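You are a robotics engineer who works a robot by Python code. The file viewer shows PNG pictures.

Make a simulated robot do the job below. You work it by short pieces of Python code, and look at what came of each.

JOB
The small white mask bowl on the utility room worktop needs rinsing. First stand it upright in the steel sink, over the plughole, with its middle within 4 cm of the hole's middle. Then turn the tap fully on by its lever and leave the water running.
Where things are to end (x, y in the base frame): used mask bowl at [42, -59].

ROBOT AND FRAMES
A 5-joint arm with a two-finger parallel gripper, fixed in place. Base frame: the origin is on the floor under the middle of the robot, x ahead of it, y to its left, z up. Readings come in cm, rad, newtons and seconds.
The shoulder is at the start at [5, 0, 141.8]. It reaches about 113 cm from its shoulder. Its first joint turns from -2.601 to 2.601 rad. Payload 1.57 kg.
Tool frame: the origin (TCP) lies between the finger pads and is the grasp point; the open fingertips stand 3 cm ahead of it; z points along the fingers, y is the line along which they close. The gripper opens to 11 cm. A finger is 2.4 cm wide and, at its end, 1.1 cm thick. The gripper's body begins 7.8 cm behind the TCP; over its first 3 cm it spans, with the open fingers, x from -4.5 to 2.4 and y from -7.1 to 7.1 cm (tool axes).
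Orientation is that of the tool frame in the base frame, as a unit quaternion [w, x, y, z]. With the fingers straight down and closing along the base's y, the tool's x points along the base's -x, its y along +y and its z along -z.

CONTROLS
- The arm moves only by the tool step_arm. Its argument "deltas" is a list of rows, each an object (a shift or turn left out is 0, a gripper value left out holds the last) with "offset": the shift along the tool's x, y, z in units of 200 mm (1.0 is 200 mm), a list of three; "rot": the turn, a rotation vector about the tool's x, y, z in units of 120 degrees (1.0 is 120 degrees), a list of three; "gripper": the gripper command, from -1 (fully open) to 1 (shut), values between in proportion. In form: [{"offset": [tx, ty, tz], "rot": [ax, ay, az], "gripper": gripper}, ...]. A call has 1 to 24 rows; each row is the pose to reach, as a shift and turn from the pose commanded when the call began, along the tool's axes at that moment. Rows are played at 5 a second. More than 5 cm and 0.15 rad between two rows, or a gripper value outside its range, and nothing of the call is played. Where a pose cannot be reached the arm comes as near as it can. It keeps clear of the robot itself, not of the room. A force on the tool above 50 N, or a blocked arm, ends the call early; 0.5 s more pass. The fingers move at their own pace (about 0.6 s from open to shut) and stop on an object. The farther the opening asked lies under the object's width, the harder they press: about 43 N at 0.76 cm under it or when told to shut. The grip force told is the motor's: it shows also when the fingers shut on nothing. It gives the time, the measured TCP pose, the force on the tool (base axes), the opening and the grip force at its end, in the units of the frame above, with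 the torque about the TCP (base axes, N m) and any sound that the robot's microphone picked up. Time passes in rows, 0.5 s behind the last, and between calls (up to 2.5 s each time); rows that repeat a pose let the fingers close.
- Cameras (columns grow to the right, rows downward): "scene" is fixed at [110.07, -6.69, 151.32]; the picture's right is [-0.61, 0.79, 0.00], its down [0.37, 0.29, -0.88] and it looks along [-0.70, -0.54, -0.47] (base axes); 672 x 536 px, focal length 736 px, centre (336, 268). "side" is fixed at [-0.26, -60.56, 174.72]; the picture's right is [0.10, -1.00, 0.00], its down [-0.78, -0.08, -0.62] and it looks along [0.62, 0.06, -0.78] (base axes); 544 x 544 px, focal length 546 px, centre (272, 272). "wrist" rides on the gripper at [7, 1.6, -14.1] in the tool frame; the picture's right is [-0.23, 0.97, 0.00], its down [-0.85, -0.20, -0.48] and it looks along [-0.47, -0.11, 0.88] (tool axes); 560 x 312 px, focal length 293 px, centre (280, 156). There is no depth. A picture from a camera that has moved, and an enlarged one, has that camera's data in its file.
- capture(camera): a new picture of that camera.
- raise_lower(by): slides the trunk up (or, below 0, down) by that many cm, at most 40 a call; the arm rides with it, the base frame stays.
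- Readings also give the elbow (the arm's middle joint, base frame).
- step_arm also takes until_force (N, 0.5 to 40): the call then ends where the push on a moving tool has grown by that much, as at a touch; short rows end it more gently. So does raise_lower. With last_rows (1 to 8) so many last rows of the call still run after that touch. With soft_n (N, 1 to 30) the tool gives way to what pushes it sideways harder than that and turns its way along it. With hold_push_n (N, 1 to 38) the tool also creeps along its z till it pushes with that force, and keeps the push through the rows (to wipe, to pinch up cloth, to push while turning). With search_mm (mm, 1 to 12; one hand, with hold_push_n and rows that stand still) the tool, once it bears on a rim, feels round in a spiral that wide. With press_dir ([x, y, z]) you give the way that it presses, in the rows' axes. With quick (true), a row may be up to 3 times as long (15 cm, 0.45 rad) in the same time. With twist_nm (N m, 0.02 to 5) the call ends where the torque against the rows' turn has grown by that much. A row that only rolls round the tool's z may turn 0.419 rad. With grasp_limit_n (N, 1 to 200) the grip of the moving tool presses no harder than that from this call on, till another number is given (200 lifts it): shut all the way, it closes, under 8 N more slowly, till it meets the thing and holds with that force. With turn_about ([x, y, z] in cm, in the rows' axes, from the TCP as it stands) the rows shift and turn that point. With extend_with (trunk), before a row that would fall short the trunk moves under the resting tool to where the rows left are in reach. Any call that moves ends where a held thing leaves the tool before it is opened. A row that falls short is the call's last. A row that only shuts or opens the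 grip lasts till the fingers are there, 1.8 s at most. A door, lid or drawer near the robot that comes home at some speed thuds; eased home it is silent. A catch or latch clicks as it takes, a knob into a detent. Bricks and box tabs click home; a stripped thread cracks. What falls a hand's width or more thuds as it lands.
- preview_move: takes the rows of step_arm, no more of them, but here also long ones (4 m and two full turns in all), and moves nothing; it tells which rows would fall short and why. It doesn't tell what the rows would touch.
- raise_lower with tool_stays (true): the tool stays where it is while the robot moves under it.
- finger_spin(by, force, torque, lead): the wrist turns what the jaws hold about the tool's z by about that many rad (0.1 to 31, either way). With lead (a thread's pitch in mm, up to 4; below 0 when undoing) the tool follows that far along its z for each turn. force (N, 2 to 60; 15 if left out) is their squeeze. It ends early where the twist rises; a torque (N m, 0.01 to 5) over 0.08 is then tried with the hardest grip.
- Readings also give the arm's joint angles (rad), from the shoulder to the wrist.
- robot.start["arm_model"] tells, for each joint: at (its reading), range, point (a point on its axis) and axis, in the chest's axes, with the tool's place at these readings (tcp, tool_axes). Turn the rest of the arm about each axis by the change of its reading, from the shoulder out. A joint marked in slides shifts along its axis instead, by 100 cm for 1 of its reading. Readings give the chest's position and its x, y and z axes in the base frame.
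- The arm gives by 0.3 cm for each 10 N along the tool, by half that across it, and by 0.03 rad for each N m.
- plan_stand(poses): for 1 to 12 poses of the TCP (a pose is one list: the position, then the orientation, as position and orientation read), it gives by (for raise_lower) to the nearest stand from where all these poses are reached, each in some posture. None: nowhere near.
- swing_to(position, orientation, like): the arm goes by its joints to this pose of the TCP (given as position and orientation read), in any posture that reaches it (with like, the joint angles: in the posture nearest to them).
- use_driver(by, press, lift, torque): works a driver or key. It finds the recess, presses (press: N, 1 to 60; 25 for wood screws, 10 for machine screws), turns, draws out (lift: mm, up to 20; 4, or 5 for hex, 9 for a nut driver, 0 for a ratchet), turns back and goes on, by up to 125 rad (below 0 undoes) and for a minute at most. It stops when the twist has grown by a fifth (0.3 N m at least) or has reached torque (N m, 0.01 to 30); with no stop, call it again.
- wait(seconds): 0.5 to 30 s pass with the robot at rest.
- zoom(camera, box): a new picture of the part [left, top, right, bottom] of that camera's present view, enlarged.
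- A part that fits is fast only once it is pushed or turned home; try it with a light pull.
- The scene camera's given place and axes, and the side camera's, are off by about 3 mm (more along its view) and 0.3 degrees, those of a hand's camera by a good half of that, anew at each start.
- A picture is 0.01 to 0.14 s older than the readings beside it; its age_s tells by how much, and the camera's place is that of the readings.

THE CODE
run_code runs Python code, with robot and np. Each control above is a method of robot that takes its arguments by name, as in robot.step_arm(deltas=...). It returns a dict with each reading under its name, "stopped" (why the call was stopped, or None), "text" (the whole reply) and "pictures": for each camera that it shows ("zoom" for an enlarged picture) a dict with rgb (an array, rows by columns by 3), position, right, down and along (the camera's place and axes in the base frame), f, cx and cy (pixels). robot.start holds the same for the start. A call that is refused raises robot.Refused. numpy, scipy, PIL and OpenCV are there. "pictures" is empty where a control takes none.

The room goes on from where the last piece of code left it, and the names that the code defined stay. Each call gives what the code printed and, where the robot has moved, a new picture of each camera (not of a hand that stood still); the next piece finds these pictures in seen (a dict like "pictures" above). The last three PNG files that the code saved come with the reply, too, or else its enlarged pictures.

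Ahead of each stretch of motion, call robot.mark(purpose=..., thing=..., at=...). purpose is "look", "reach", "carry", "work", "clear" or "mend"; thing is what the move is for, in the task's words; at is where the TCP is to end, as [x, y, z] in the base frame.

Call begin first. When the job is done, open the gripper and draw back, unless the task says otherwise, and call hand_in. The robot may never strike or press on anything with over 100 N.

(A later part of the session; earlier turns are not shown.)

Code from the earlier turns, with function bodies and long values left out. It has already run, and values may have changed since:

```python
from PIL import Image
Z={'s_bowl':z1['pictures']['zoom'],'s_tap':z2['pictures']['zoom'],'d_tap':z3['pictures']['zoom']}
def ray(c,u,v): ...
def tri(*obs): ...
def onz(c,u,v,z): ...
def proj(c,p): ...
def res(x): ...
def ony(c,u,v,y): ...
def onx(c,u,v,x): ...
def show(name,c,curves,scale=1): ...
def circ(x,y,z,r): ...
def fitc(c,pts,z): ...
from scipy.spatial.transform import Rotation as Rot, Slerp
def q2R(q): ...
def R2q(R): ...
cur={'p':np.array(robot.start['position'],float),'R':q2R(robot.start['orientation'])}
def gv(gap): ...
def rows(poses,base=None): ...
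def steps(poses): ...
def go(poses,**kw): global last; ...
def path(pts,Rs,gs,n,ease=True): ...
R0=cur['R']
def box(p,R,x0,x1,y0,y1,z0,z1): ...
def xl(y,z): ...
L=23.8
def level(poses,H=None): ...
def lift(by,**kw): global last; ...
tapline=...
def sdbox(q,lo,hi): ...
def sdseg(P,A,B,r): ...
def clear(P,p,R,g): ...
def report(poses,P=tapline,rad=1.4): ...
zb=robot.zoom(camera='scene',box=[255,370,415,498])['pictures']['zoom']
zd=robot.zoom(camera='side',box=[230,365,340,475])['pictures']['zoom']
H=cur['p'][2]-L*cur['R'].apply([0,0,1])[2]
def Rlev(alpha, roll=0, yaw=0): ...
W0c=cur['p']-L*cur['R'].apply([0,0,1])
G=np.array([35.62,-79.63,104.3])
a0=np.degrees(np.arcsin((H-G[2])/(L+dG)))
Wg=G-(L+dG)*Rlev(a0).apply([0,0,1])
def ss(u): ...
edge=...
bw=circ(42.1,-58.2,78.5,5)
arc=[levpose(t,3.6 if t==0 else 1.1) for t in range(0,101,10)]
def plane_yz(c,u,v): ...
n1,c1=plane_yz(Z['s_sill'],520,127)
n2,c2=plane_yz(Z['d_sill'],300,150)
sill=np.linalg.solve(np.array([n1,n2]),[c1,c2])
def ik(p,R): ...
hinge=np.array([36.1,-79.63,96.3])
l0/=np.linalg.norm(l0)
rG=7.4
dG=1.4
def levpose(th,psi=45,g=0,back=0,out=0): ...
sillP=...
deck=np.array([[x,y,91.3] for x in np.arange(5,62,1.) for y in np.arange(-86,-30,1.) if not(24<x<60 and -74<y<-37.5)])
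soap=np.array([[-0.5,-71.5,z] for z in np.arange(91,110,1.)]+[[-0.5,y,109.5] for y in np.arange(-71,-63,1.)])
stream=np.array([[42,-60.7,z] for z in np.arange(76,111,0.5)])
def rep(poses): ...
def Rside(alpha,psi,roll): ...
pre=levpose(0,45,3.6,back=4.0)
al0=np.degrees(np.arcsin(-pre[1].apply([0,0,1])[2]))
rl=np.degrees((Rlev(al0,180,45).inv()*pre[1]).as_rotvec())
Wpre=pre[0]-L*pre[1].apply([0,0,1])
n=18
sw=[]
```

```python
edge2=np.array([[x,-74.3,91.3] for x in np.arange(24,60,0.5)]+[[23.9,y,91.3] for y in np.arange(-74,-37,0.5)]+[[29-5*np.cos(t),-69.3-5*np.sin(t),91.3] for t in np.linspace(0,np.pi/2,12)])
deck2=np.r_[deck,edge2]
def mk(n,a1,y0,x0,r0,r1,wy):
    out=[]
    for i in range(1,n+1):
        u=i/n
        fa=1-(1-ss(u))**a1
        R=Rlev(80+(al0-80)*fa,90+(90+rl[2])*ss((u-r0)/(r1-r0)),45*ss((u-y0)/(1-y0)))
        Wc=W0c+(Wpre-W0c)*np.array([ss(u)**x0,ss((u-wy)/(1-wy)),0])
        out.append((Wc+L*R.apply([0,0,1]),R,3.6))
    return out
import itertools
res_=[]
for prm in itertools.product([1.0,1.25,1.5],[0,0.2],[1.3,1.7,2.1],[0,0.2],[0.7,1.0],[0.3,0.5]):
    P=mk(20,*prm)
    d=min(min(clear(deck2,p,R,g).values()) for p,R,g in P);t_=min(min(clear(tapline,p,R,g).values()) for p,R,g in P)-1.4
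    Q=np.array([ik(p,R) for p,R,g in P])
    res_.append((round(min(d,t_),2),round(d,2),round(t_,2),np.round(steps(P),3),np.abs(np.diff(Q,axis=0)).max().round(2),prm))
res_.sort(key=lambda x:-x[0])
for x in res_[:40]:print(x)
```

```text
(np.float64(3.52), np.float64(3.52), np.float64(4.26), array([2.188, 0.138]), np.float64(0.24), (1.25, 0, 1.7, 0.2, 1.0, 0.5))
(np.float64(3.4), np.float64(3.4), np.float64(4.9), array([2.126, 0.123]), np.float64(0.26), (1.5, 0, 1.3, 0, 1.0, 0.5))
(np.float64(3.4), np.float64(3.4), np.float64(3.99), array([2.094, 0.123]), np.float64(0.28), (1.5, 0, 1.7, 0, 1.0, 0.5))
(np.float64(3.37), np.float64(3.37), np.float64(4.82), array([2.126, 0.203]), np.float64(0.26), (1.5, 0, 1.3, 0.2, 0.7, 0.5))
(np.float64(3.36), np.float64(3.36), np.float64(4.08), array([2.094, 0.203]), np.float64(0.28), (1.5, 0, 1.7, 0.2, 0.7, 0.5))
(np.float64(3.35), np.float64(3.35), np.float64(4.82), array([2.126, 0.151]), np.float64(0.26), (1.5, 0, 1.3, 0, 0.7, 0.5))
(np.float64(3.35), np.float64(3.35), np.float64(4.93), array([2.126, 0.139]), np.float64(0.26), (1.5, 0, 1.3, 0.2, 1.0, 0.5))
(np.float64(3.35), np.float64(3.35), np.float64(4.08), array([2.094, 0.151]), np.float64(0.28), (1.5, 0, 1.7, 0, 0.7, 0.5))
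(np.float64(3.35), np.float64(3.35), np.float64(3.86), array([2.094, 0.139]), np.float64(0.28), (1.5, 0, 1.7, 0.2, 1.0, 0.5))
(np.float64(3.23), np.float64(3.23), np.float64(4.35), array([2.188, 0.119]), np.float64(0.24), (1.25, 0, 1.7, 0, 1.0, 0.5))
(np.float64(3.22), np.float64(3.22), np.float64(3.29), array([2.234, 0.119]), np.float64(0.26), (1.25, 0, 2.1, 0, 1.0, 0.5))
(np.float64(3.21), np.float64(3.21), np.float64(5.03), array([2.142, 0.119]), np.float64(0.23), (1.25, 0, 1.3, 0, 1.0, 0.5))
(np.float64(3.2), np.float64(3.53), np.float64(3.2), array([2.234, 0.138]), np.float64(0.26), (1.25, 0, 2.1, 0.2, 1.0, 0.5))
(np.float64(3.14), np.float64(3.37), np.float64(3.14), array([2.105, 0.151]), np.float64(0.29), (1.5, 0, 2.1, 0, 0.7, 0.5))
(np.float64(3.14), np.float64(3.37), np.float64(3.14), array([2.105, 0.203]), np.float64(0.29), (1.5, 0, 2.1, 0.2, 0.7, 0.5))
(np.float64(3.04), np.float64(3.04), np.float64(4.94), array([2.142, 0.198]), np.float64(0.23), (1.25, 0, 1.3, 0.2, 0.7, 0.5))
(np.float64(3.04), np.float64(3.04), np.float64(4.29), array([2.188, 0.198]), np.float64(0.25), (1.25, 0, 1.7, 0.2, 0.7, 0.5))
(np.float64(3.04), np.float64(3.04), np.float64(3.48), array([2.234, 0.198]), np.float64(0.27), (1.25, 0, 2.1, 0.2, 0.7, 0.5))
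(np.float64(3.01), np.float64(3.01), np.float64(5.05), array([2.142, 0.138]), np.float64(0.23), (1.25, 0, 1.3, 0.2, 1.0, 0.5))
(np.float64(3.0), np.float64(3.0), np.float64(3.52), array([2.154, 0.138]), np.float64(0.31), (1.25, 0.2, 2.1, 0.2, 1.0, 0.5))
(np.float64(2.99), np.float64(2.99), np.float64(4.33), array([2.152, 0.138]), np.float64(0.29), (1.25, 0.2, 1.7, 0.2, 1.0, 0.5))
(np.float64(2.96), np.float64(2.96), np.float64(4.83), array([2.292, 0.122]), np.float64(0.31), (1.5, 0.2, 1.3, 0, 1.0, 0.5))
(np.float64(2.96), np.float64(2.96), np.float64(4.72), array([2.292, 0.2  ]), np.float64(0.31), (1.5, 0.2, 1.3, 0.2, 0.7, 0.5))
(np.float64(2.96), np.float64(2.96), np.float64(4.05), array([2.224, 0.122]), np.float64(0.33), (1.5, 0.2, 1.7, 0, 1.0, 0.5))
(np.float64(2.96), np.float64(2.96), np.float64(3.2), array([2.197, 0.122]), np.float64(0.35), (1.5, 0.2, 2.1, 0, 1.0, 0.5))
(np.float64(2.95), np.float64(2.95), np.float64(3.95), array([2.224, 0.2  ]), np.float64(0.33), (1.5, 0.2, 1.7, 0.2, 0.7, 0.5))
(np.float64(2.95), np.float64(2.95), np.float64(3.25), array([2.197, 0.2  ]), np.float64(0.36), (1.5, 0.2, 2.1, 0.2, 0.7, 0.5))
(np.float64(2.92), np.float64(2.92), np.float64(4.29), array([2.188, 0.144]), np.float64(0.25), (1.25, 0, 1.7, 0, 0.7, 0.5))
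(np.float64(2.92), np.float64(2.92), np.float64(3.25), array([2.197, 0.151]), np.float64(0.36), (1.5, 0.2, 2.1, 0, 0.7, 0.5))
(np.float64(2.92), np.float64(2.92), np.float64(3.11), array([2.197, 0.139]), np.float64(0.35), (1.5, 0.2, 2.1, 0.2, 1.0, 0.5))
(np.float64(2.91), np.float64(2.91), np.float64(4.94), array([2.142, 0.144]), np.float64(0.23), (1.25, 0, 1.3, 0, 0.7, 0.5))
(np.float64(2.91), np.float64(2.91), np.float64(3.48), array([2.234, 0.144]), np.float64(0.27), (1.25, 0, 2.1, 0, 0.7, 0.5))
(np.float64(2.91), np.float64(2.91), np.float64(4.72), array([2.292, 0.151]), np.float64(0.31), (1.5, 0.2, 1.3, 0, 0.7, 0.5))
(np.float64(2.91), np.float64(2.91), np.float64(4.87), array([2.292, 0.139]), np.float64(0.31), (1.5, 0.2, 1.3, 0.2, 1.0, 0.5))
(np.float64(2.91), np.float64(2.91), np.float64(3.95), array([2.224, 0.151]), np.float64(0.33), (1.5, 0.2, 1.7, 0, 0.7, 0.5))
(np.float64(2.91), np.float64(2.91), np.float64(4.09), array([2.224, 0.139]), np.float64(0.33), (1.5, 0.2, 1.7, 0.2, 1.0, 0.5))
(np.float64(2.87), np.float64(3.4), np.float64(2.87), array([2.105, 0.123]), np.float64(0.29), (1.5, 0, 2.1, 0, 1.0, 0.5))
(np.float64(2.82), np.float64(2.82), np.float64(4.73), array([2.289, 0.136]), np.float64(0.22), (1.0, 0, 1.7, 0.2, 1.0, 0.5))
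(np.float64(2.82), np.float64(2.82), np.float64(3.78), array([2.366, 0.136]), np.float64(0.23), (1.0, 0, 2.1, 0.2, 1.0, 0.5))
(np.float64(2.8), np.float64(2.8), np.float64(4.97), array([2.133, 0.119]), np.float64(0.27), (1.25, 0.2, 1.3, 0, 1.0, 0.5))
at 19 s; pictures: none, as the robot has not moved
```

```python
sw=mk(22,1.25,0,1.6,0.15,1.0,0.5)
print(steps(sw),'deck',min(min(clear(deck2,p,R,g).values()) for p,R,g in sw),'bowl',min(min(clear(bw,p,R,g).values()) for p,R,g in sw))
pv=robot.preview_move(deltas=rows(sw))['text'];print(pv)
if pv.startswith('every'):
    robot.mark(purpose='reach',thing='tap lever',at=[float(v) for v in levpose(0)[0]])
    r=go(sw)
    zs=robot.zoom(camera='scene',box=[190,160,390,320])['pictures']['zoom']
    zd=robot.zoom(camera='side',box=[330,330,490,490])['pictures']['zoom']
```

```text
(np.float64(1.9798566910805118), 0.12024860882563213) deck 3.426086145524245 bowl 2.347160260571963
every row is in reach
clock: 23.5
position: [31.7, -75.94, 103.89]
orientation: [0.607, 0.306, 0.695, -0.235]
force: [0.0, -0.4, 0.5]
moment: [0.02, 0.03, 0.0]
finger_gap: 3.63
grip_force: 0.1
joint angles: [1.403, 0.0, 0.0, 0.082, 1.312, -0.639, -1.316]
elbow: [13.34, -49.68, 107.39]
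joints allow a turn about the tool's z of: [4.189, -1.571]
trunk travel left (down, up): [-56.9, 40.1]
chest position: [0.02, 0.05, 107.47]
chest axes: [[1.0, 0.0, 0.0001], [0.0, 1.0, 0.0], [-0.0001, 0.0, 1.0]]
at 23 s; pictures: scene, wrist, side, 082_zoom.png, 083_zoom.png
```

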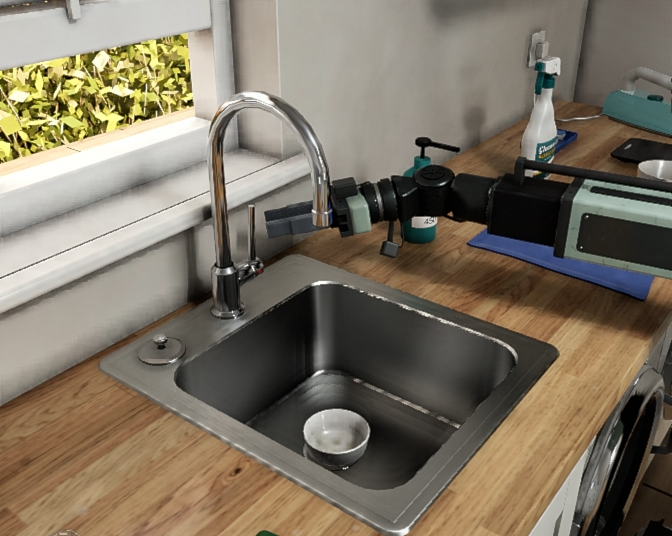

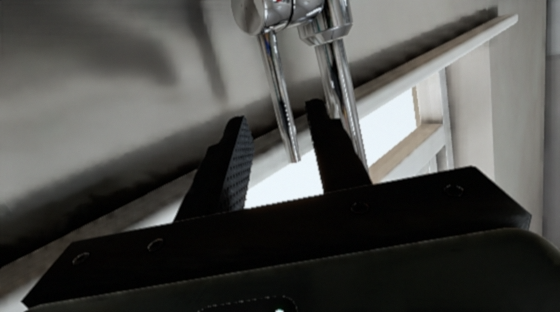

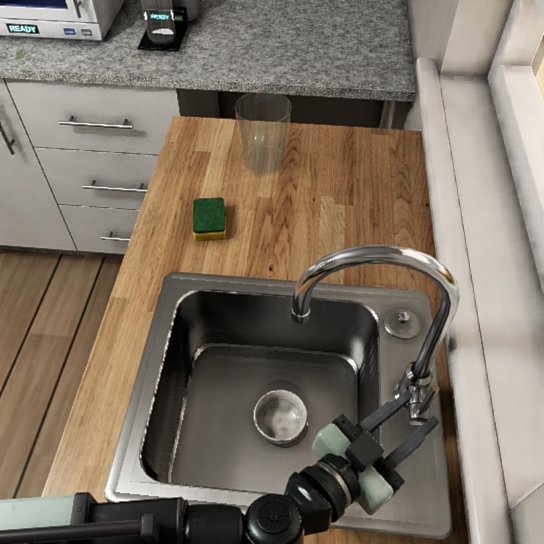

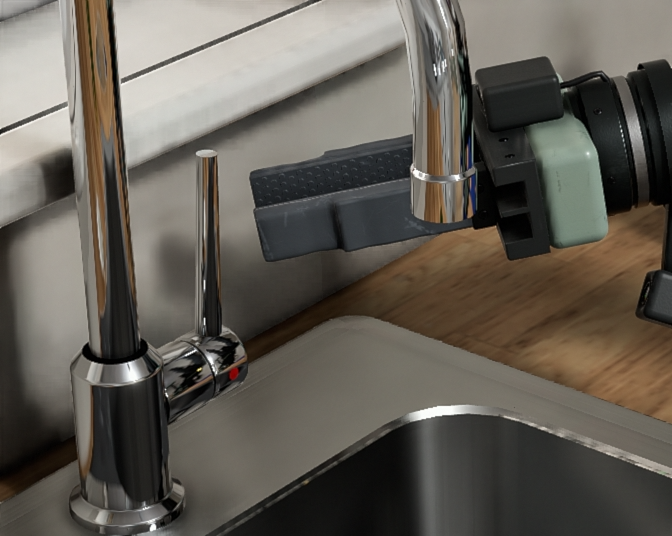

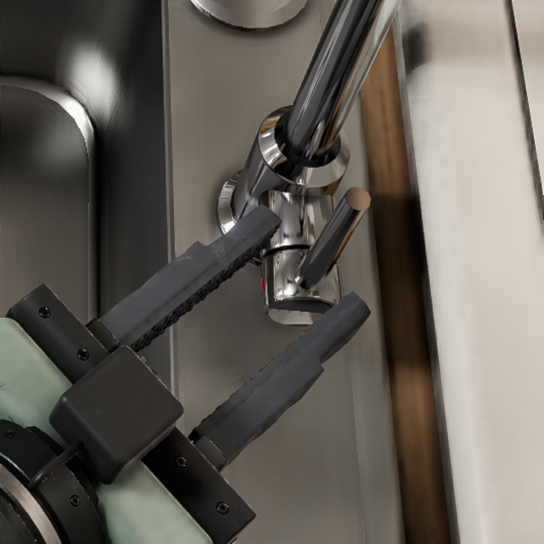

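```python
zw=robot.zoom(camera='wrist',box=[140,0,440,170])['pictures']['zoom']
zw2=robot.zoom(camera='wrist',box=[220,0,360,78])['pictures']['zoom']
pm=np.array(last['position']);Rm=q2R(last['orientation'])
cv=[([hinge,hinge+10.55*l0],(255,0,0)),(box(pm,Rm,-1.2,1.2,1.8,2.9,3,0),(0,255,0)),(box(pm,Rm,-1.2,1.2,-1.8,-2.9,3,0),(0,255,0))]
show('a.png',zw,cv);Image.fromarray(zw2['rgb']).save('b.png');show('c.png',zd,cv)
print(tri((seen['wrist'],295.5,160),(Z['s_tap'],341,92),(Z['d_tap'],372,288)))
```

```text
(array([ 35.53, -79.61, 106.73]), [0.14, 0.35, 0.3])
at 23 s; pictures: a.png, b.png, c.png
```

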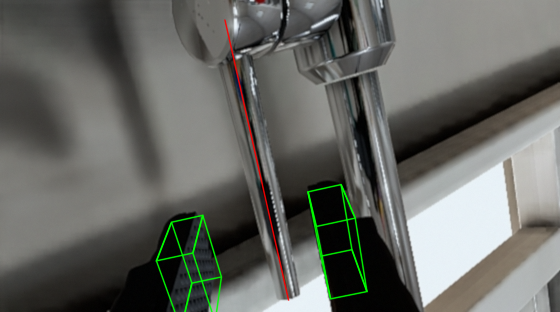

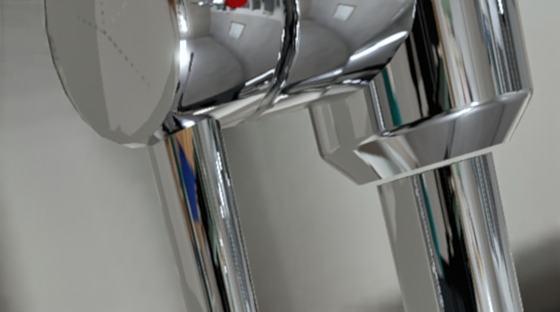

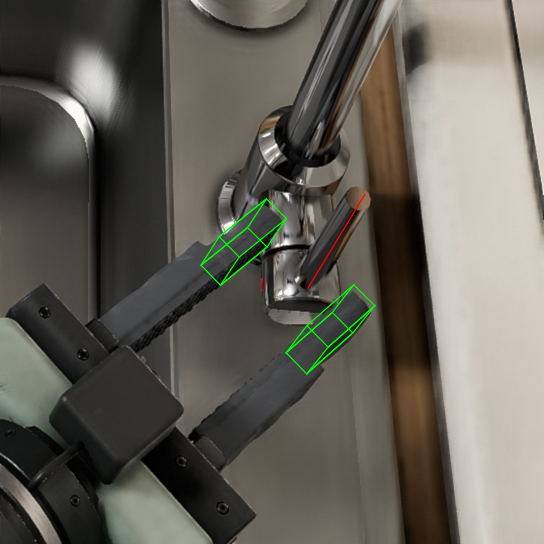

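```python
dG=1.2;hinge=np.array([36.12,-79.6,96.3])
P=[levpose(0,45,g,back=bk) for bk,g in [(3.3,3.0),(2.2,3.0),(1.1,3.0),(0.3,3.0),(0,3.0),(0,0)]]
rep(P[-2:])
r=go(P,grasp_limit_n=12)
zs=robot.zoom(camera='scene',box=[190,160,390,320])['pictures']['zoom']
zd=robot.zoom(camera='side',box=[330,330,490,490])['pictures']['zoom']
```

```text
[ 34.8 -78.8 103.9] [ 1.36  0.12  1.29 -0.59 -1.3 ] tap 1.5 sill 1.8 deck 4.8 soap 10.2 water 11.2 bowl 21.1
[ 34.8 -78.8 103.9] [ 1.36  0.12  1.29 -0.59 -1.3 ] tap 2.1 sill 1.9 deck 4.8 soap 10.2 water 11.2 bowl 21.1
clock: 26.5
position: [34.96, -78.74, 103.66]
orientation: [0.606, 0.306, 0.696, -0.233]
force: [4.2, 4.0, 1.2]
moment: [0.01, -0.01, -0.02]
finger_gap: 1.14
grip_force: 20.1
joint angles: [1.363, 0.0, 0.0, 0.115, 1.292, -0.6, -1.292]
elbow: [16.06, -52.25, 107.32]
joints allow a turn about the tool's z of: [4.189, -1.571]
trunk travel left (down, up): [-56.9, 40.1]
chest position: [0.07, 0.09, 107.48]
chest axes: [[1.0, 0.0, -0.0004], [0.0, 1.0, -0.0004], [0.0004, 0.0004, 1.0]]
at 27 s; pictures: scene, wrist, side, 088_zoom.png, 089_zoom.png
```

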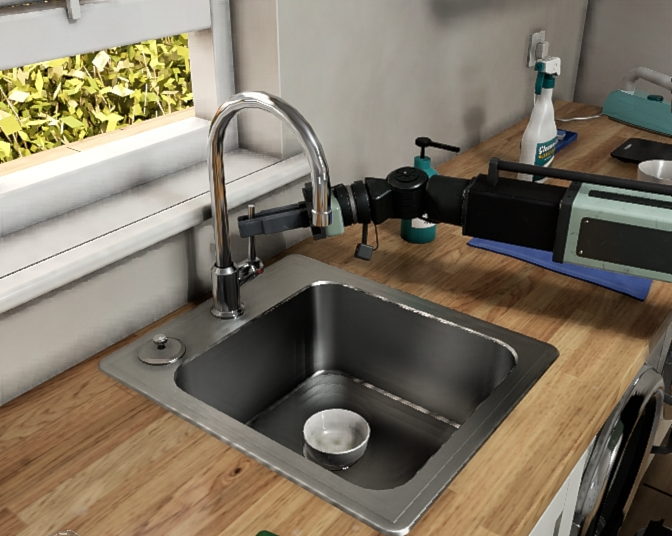

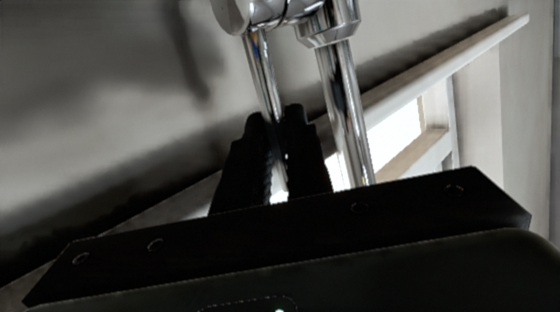

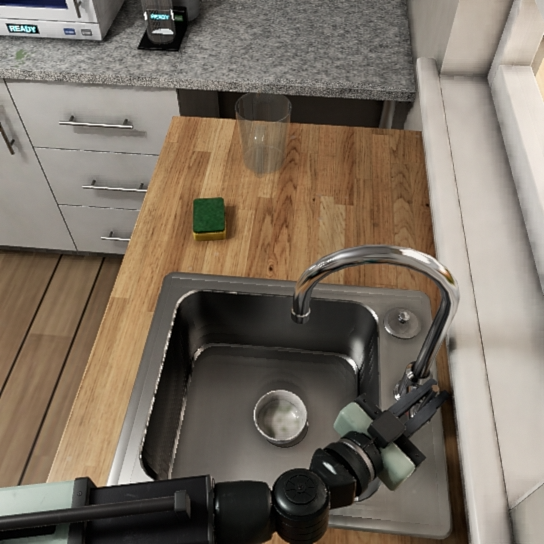

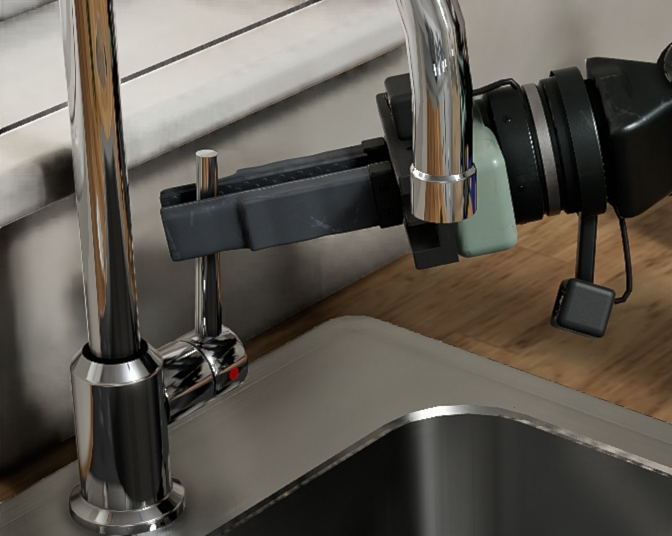

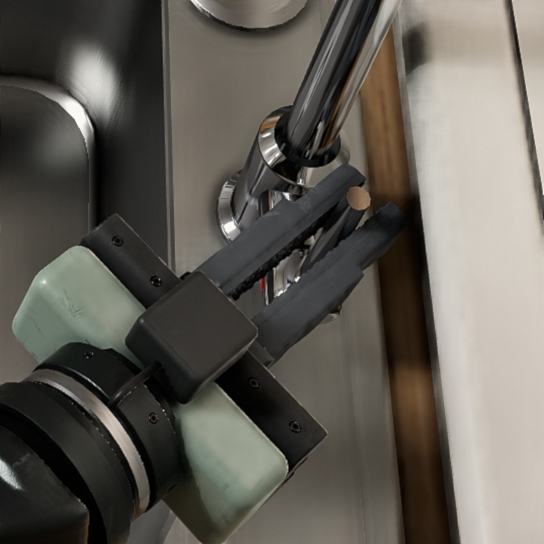

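```python
hinge=np.array([36.25,-79.55,96.3])
robot.mark(purpose='work',thing='tap lever',at=[float(v) for v in levpose(60,55)[0]])
P=[levpose(t,45+t/6) for t in [0.5,1.5,2.5,3.5,4.7,6,7.5,9,11,13,15]]
r=go(P,until_force=13)
print(P[-1][0])
zs=robot.zoom(camera='scene',box=[190,160,390,320])['pictures']['zoom']
zd=robot.zoom(camera='side',box=[330,330,490,490])['pictures']['zoom']
```

```text
clock: 29.1
position: [34.67, -77.12, 103.68]
orientation: [0.584, 0.223, 0.729, -0.28]
force: [-1.5, -3.4, -0.1]
moment: [0.23, -0.33, -0.02]
finger_gap: 1.22
grip_force: 13.6
joint angles: [1.368, 0.0, 0.0, 0.105, 1.299, -0.642, -1.501]
elbow: [15.35, -51.28, 107.48]
joints allow a turn about the tool's z of: [4.363, -1.396]
trunk travel left (down, up): [-56.9, 40.1]
chest position: [0.02, 0.01, 107.47]
chest axes: [[1.0, 0.0, 0.0001], [0.0, 1.0, 0.0004], [-0.0001, -0.0004, 1.0]]
[ 34.92811614 -76.8383558  103.62988048]
at 29 s; pictures: scene, wrist, side, 092_zoom.png, 093_zoom.png
```

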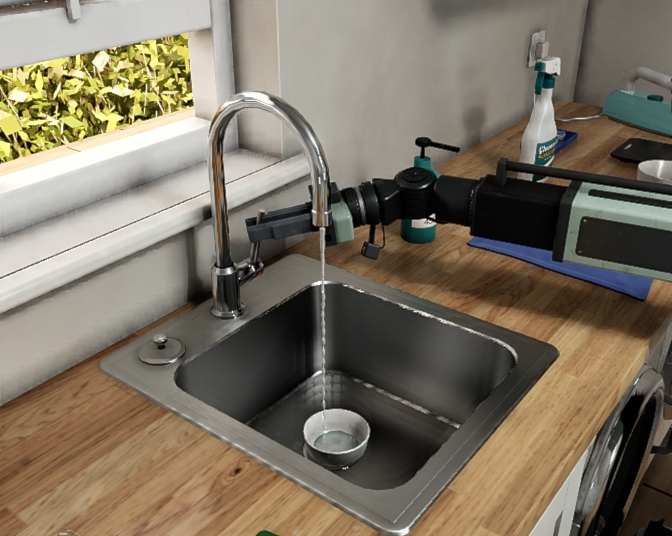

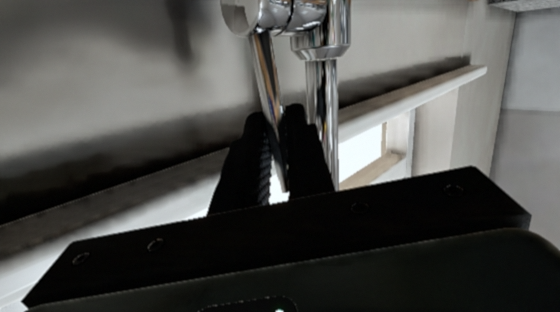

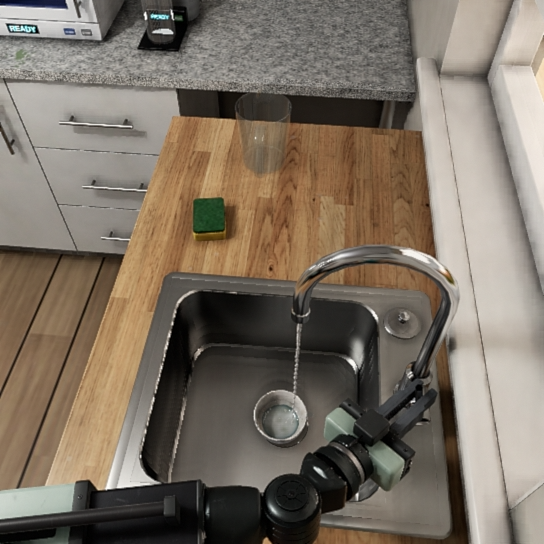

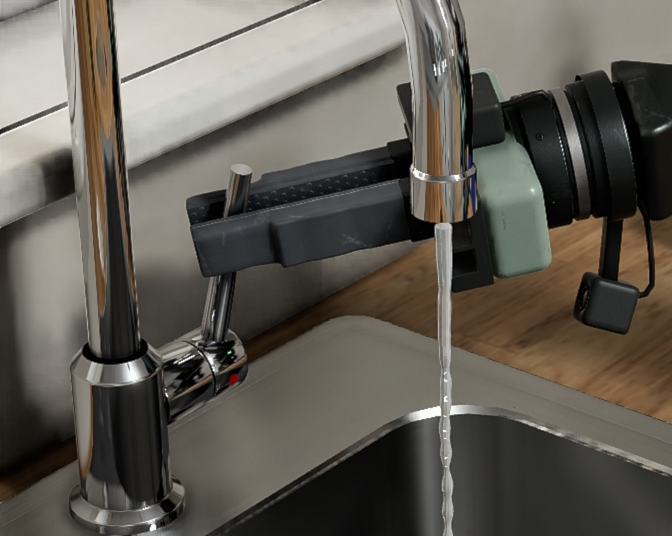

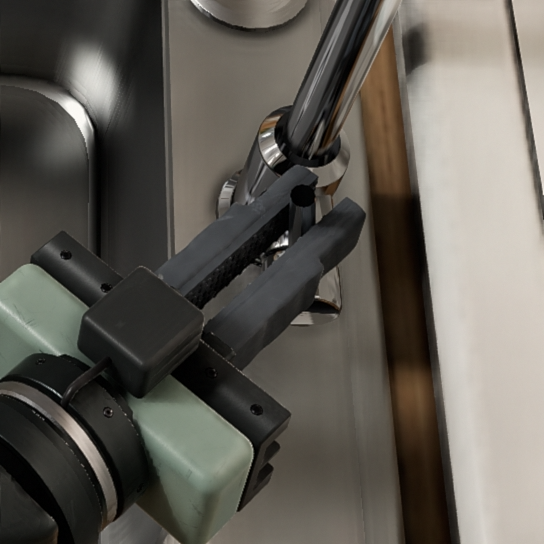

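```python
def levinfo(top):
    top=np.array(top);d=top-hinge;pm=np.array(last['position']);Rm=q2R(last['orientation'])
    A=Rm.inv().apply(hinge-pm);B=Rm.inv().apply(top-pm);t=-A[0]/(B[0]-A[0])
    print('top',top,'angle',np.degrees(np.arctan2(d[1],d[2])).round(1),'len',np.linalg.norm(d).round(2),'in tool',(A+t*(B-A)).round(2),'dir',((B-A)/np.linalg.norm(B-A)).round(2))
t_,e=tri((zs,241,170),(zd,302,195));print(e);levinfo(t_)
def clampq7(P):
    out=[]
    for p,R,g in P:
        q7=ik(p,R)[4]
        if q7>0:q7-=2*np.pi
        if q7<-2.93:R=R*Rot.from_euler('z',-2.93-q7)
        out.append((p,R,g))
    return out
psi=lambda t:47.5+(t-15)*0.28
P=clampq7([levpose(t,psi(t)) for t in np.linspace(15,93,25)[1:]])
print(steps(P));rep(P[2::3]);print(robot.preview_move(deltas=rows(P))['text'])
```

```text
[0.31, 0.31]
top [ 35.5  -77.47 106.59] angle 11.4 len 10.52 in tool [ 0.   -0.01  1.47] dir [-0.94 -0.04 -0.34]
(np.float64(0.40345977612263223), 0.09009974514961865)
[ 34.9 -75.7 103.2] [ 1.38  0.1   1.29 -0.7  -1.68] tap 3.5 sill 3.5 deck 3.9 soap 9.1 water 9.7 bowl 22.5
[ 34.9 -74.7 102.6] [ 1.39  0.1   1.27 -0.76 -1.87] tap 4.1 sill 4.8 deck 3.8 soap 8.5 water 9.9 bowl 22.8
[ 34.8 -73.7 101.9] [ 1.4   0.1   1.24 -0.82 -2.09] tap 4.4 sill 6.3 deck 4.2 soap 8.0 water 10.5 bowl 22.3
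[ 34.8 -73.  101. ] [ 1.4   0.1   1.21 -0.89 -2.32] tap 4.9 sill 7.6 deck 5.2 soap 7.5 water 11.1 bowl 22.1
[ 34.8 -72.4  99.9] [ 1.41  0.1   1.17 -0.95 -2.56] tap 5.2 sill 8.6 deck 5.4 soap 7.2 water 11.3 bowl 21.1
[ 34.8 -72.   98.8] [ 1.41  0.11  1.12 -1.   -2.78] tap 5.4 sill 7.4 deck 4.3 soap 6.9 water 11.3 bowl 19.7
[ 34.8 -71.8  97.7] [ 1.42  0.12  1.08 -1.06 -2.93] tap 5.6 sill 6.2 deck 3.2 soap 6.9 water 11.1 bowl 18.4
[ 34.8 -71.8  96.5] [ 1.42  0.13  1.03 -1.12 -2.93] tap 5.8 sill 5.8 deck 2.0 soap 7.0 water 11.0 bowl 17.3
every row is in reach
at 29 s; pictures: scene, wrist, side
```

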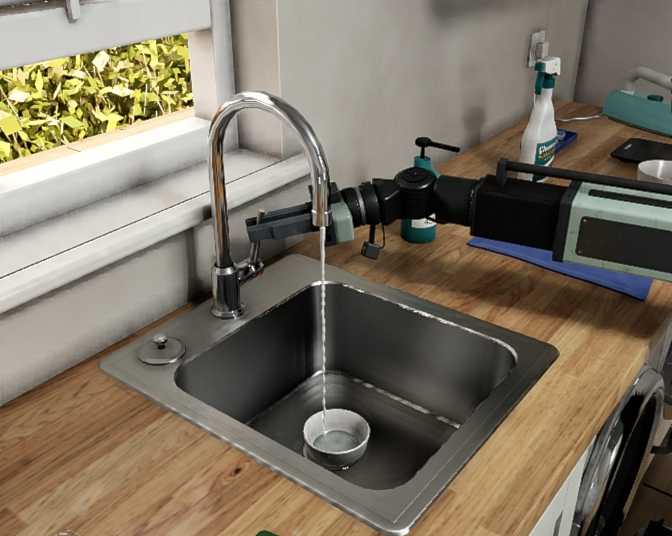

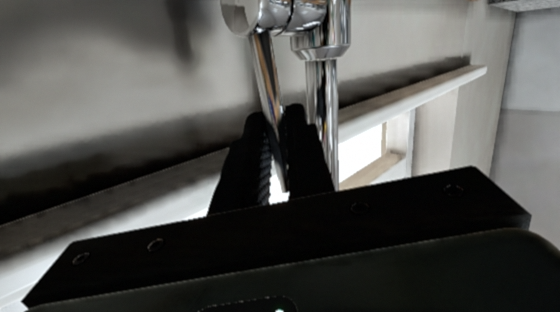

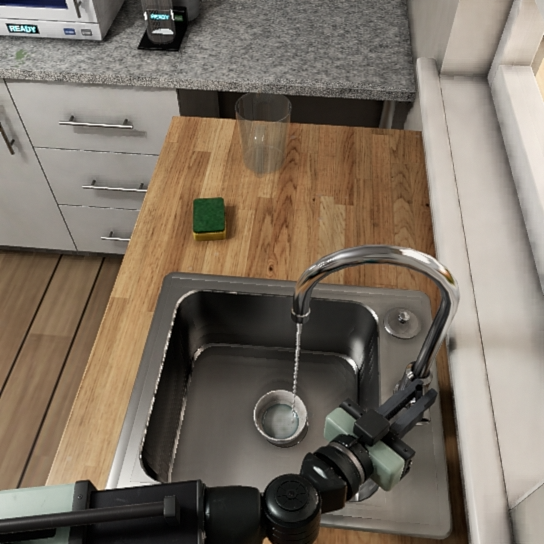

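```python
r=go(P,until_force=9)
pm=np.array(r['position']);k=int(np.argmin([np.linalg.norm(pm-p[0]) for p in P]));print('nearest row',k,np.linspace(15,93,25)[1:][k])
zs=robot.zoom(camera='scene',box=[190,160,390,320])['pictures']['zoom']
zd=robot.zoom(camera='side',box=[310,330,470,490])['pictures']['zoom']
```

```text
clock: 32.0
position: [34.48, -74.05, 101.98]
orientation: [0.495, -0.032, 0.783, -0.375]
force: [-1.8, -1.6, 1.1]
moment: [0.23, 0.0, -0.01]
finger_gap: 1.21
grip_force: 6.3
joint angles: [1.4, 0.0, 0.0, 0.098, 1.253, -0.819, -2.035]
elbow: [14.06, -50.85, 107.38]
joints allow a turn about the tool's z of: [5.061, -0.873]
trunk travel left (down, up): [-57.0, 40.0]
chest position: [-0.05, -0.05, 107.43]
chest axes: [[1.0, 0.0, 0.0002], [0.0, 1.0, 0.0002], [-0.0002, -0.0002, 1.0]]
stopped in row 10: the force on the tool changed by as much as was asked; the commanded pose now lies on the row's line, as far along as the tool got
nearest row 7 41.0
at 32 s; pictures: scene, wrist, side, 098_zoom.png, 099_zoom.png
```

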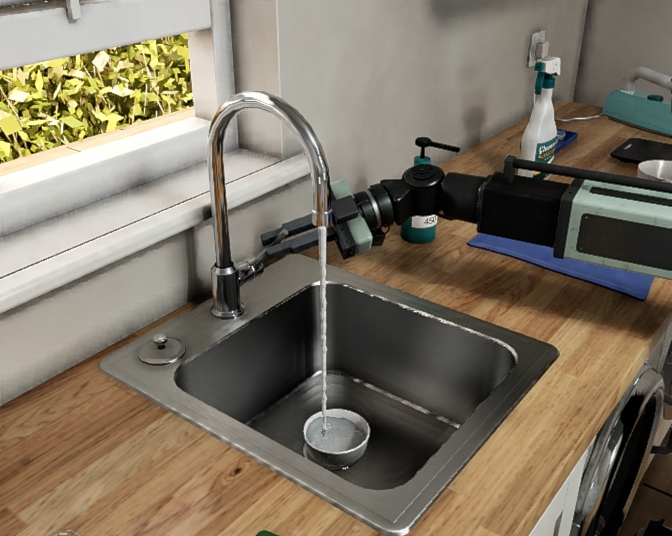

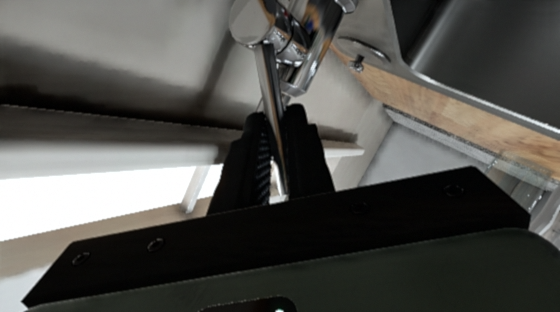

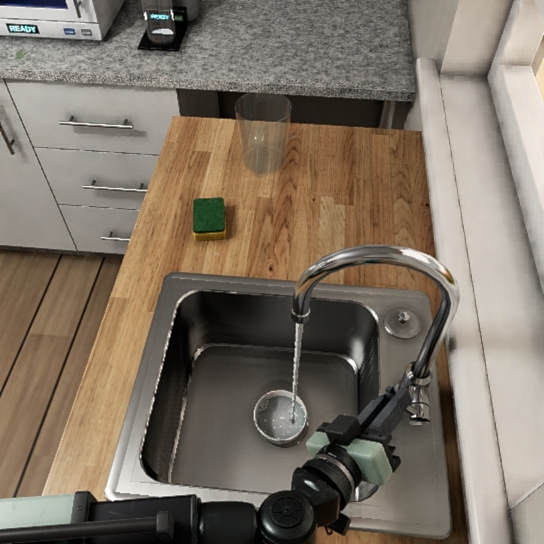

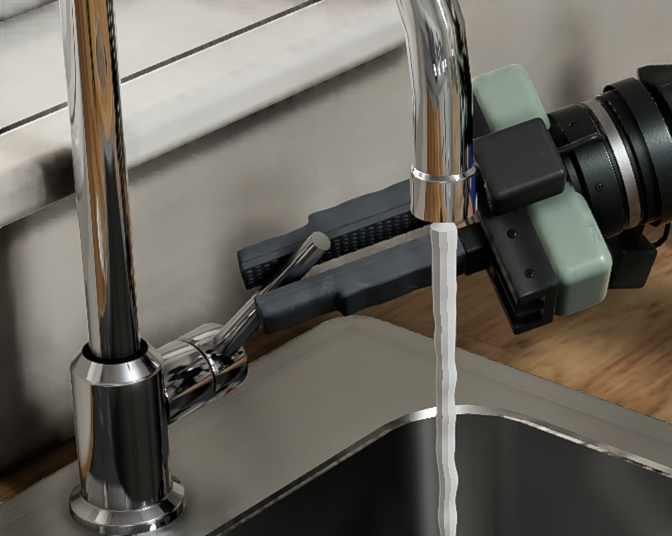

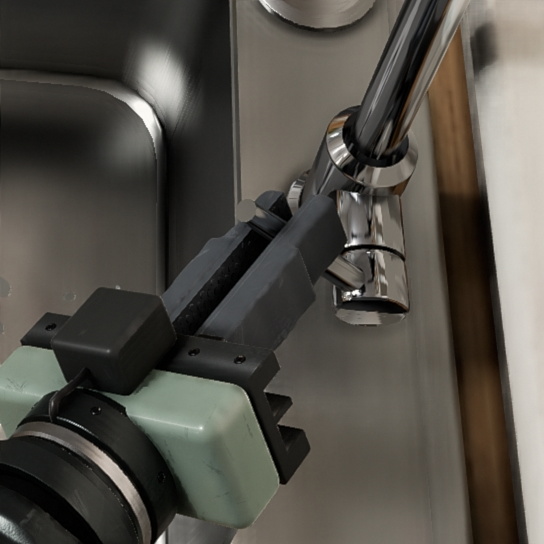

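```python
t_,e=tri((zs,321,241),(zd,245,210));print(e);levinfo(t_)
zs1,zd1=zs,zd
for t in (38,40,41,42,43,44):
    p,R,g=levpose(t,psi(t));print(t,p.round(2),(p-cur['p']).round(2),np.degrees((cur['R'].inv()*R).as_rotvec()).round(1))
```

```text
[0.31, 0.31]
top [ 35.46 -72.83 104.38] angle 39.7 len 10.54 in tool [ 0.   -0.15  1.61] dir [-0.81 -0.04 -0.59]
38 [ 34.85 -74.31 102.38] [ 0.37 -0.26  0.4 ] [1.4 0.1 5.6]
40 [ 34.85 -74.12 102.22] [ 0.37 -0.07  0.24] [0.8 0.1 2.9]
41 [ 34.85 -74.03 102.14] [0.37 0.02 0.16] [0.4 0.1 1.5]
42 [ 34.84 -73.94 102.06] [0.36 0.11 0.08] [0.1 0.1 0.1]
43 [ 34.84 -73.85 101.98] [0.36 0.2  0.  ] [-0.2  0.1 -1.3]
44 [ 34.84 -73.76 101.9 ] [ 0.36  0.29 -0.08] [-0.6  0.  -2.8]
at 32 s; pictures: none, as the robot has not moved
```

```python
p42=levpose(42,psi(42));cur['p']=p42[0].copy();cur['R']=p42[1]
P=[]
for i,t in enumerate(np.arange(43,56,1.0)):
    p,R,g=levpose(t,psi(t));P.append((p+[-0.2*min(1,(i+1)/3),0,0],R,g))
r=go(P,until_force=13)
zs=robot.zoom(camera='scene',box=[190,160,390,320])['pictures']['zoom']
zd=robot.zoom(camera='side',box=[310,330,470,490])['pictures']['zoom']
```

```text
clock: 33.3
position: [34.44, -74.08, 101.93]
orientation: [0.49, -0.048, 0.783, -0.38]
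force: [-0.8, -2.0, 4.7]
moment: [0.33, -0.04, 0.02]
finger_gap: 1.28
grip_force: 11.0
joint angles: [1.401, 0.0, 0.0, 0.099, 1.251, -0.829, -2.072]
elbow: [13.82, -51.02, 107.76]
joints allow a turn about the tool's z of: [5.061, -0.873]
trunk travel left (down, up): [-57.0, 40.0]
chest position: [-0.06, -0.01, 107.44]
chest axes: [[1.0, 0.0, 0.0003], [0.0, 1.0, -0.0002], [-0.0003, 0.0002, 1.0]]
stopped in row 4: the force on the tool changed by as much as was asked; the commanded pose now lies on the row's line, as far along as the tool got
at 34 s; pictures: scene, wrist, side, 102_zoom.png, 103_zoom.png
```

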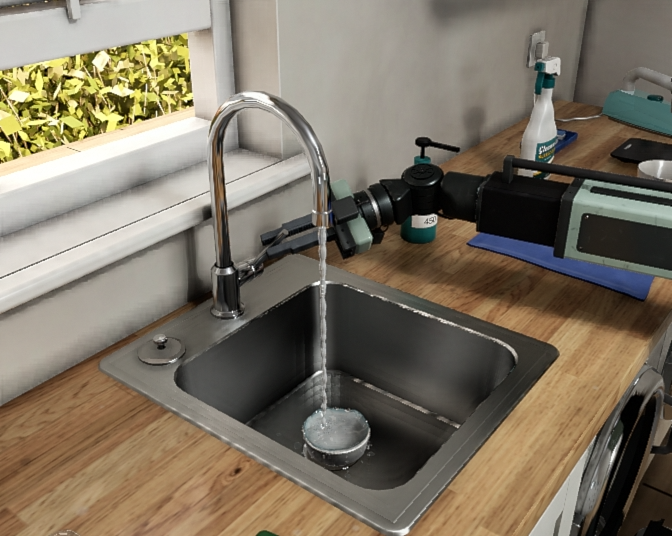

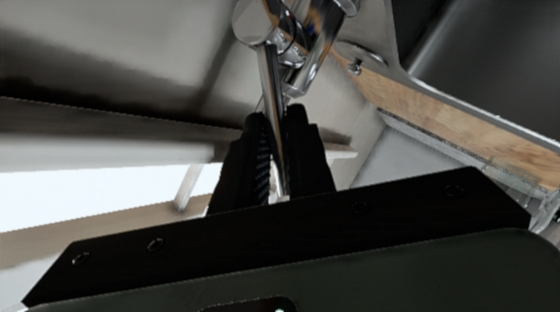

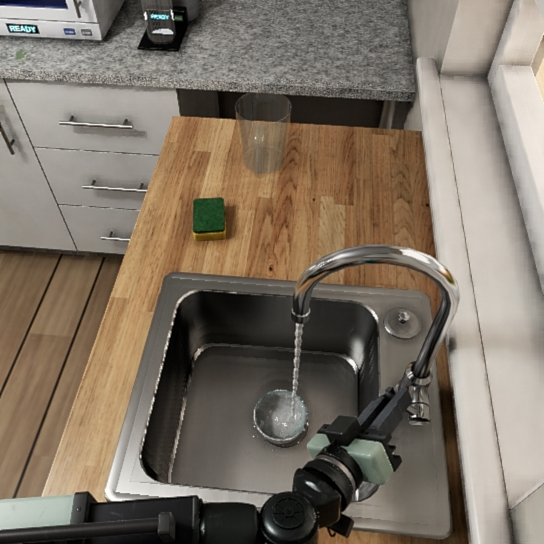

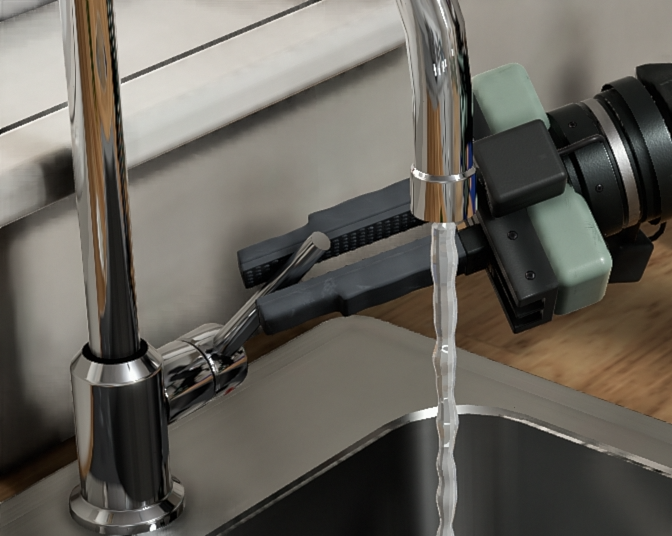

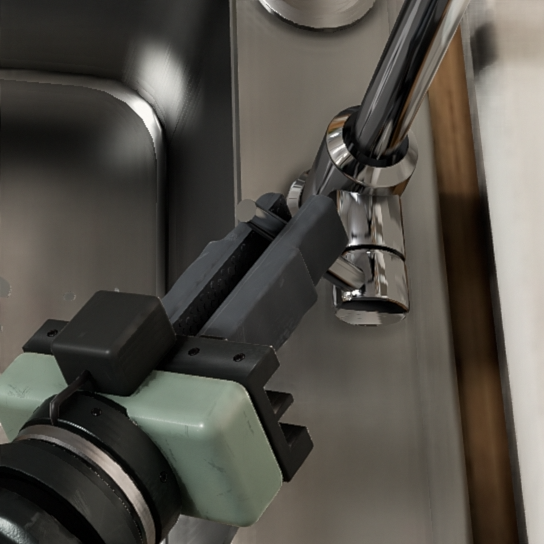

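```python
pc,Rc=cur['p'].copy(),cur['R']
bk=-Rc.apply([0,0,1]);bk[2]=0;bk/=np.linalg.norm(bk)
P=[(pc,Rc,4.5)]+[(pc+bk*d,Rc,g) for d,g in [(0.8,4.5),(2.2,5),(4,6),(6,8),(7.8,10),(9,11)]]
lev=np.array([hinge+(t_-hinge)*u for u in np.linspace(0.1,1,30)])
chk=P+[(P[-1][0]+[0,0,d],Rc,11) for d in range(2,22,3)]
m=np.array([[min(clear(Q,p,R,g).values())-rr for Q,rr in ((lev,0.6),(tapline,1.4),(sillP,0),(deck2,0),(soap,3.5),(stream,0.6))] for p,R,g in chk]);print(m.round(1))
pv=robot.preview_move(deltas=rows(P))['text'];print(pv)
if m.min()>1.0 and pv.startswith('every'):
    robot.mark(purpose='clear',thing='tap lever',at=[float(v) for v in P[-1][0]+[0,0,18]])
    r=go(P)
    if not r['stopped']: r=lift(18)
    zs=robot.zoom(camera='scene',box=[190,160,390,320])['pictures']['zoom']
    zb=robot.zoom(camera='scene',box=[255,370,415,498])['pictures']['zoom']
    zd=robot.zoom(camera='side',box=[230,365,340,475])['pictures']['zoom']
```

```text
[[ 1.4  4.5  4.4  4.1  7.5 10.9]
 [ 1.3  5.3  4.8  4.1  7.  11. ]
 [ 1.3  6.7  5.2  4.1  6.1 10.8]
 [ 2.2  8.4  5.6  4.1  5.  10.5]
 [ 3.9 10.4  5.6  4.1  4.  10. ]
 [ 5.6 12.2  5.6  4.1  3.4  9.9]
 [ 6.7 13.3  5.8  4.1  3.1 10.2]
 [ 7.3 13.3  5.6  6.1  2.9 10.2]
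 [ 7.  13.1  5.6  9.1  3.3 10.2]
 [ 6.9 11.3  6.7 12.1  4.3 10.2]
 [ 7.6 10.   8.8 15.1  3.9 10.2]
 [ 9.1  9.4 11.  18.1  4.7 10.2]
 [11.1  9.4 13.5 21.1  6.3 10.9]
 [13.4  9.3 16.2 24.1  8.1 12.3]]
every row is in reach
clock: 36.2
position: [27.11, -69.08, 102.03]
orientation: [0.488, -0.049, 0.782, -0.384]
force: [0.2, 0.1, 0.2]
moment: [-0.01, 0.03, -0.01]
finger_gap: 11.0
grip_force: 0.0
joint angles: [1.515, 0.0, 0.0, 0.04, 1.281, -0.93, -2.124]
elbow: [7.57, -45.97, 107.49]
joints allow a turn about the tool's z of: [5.061, -0.873]
trunk travel left (down, up): [-57.0, 40.0]
chest position: [-0.03, -0.04, 107.45]
chest axes: [[1.0, 0.0, 0.0], [0.0, 1.0, 0.0001], [0.0, -0.0001, 1.0]]
clock: 38.8
position: [27.22, -69.05, 119.95]
orientation: [0.488, -0.05, 0.782, -0.384]
force: [0.3, -0.2, -0.4]
moment: [0.03, -0.01, -0.02]
finger_gap: 11.0
grip_force: 0.0
joint angles: [1.515, 0.0, 0.0, 0.04, 1.283, -0.932, -2.126]
elbow: [7.74, -45.89, 125.38]
trunk travel left (down, up): [-75.0, 22.0]
chest position: [0.12, -0.0, 125.48]
chest axes: [[1.0, 0.0, 0.0001], [0.0, 1.0, 0.0], [-0.0001, 0.0, 1.0]]
at 39 s; pictures: scene, wrist, side, 108_zoom.png, 109_zoom.png, 110_zoom.png
```

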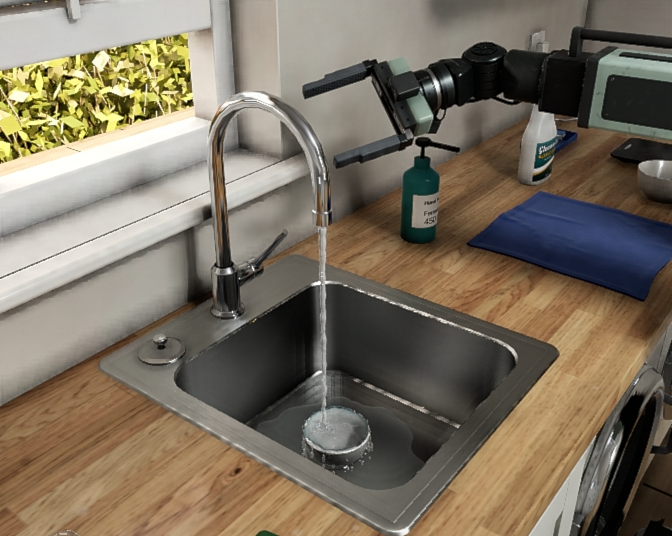

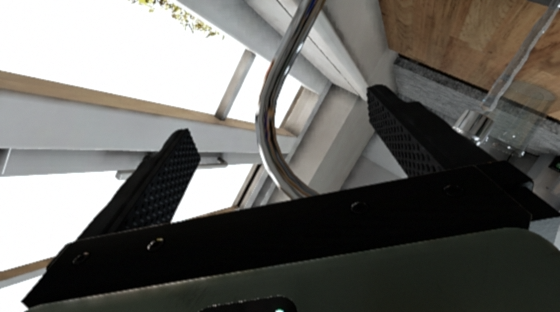

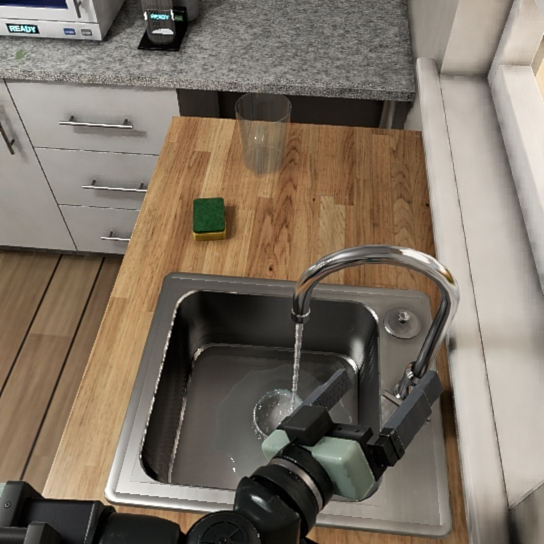

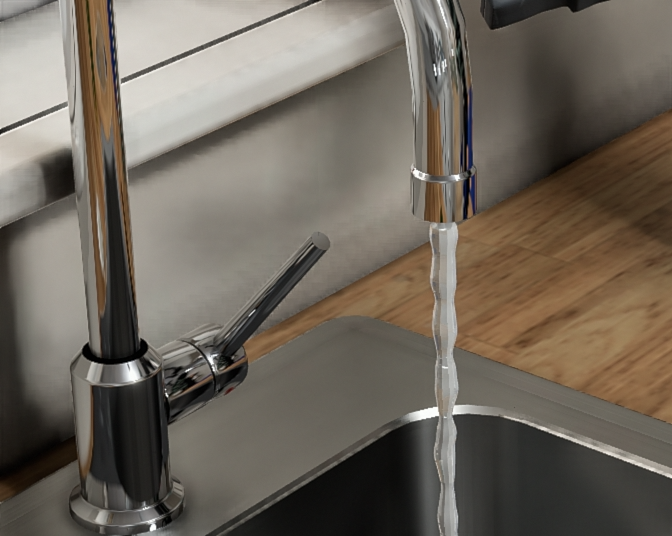

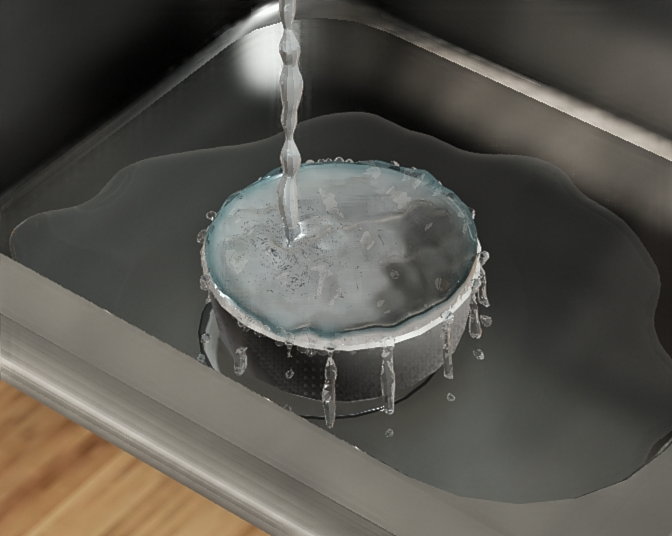

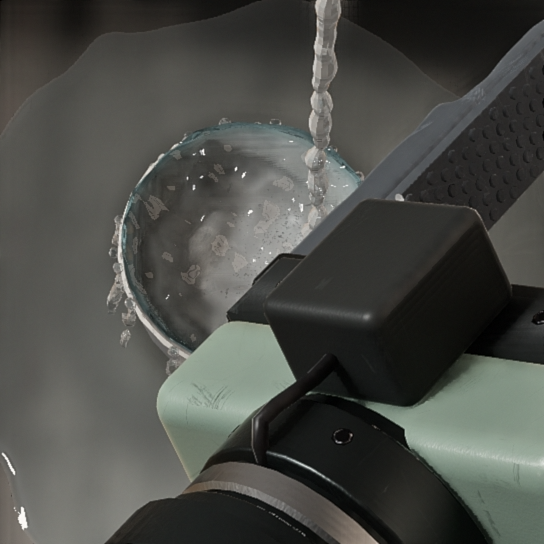

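Request:
hand_in()

```text
Handed in.
```

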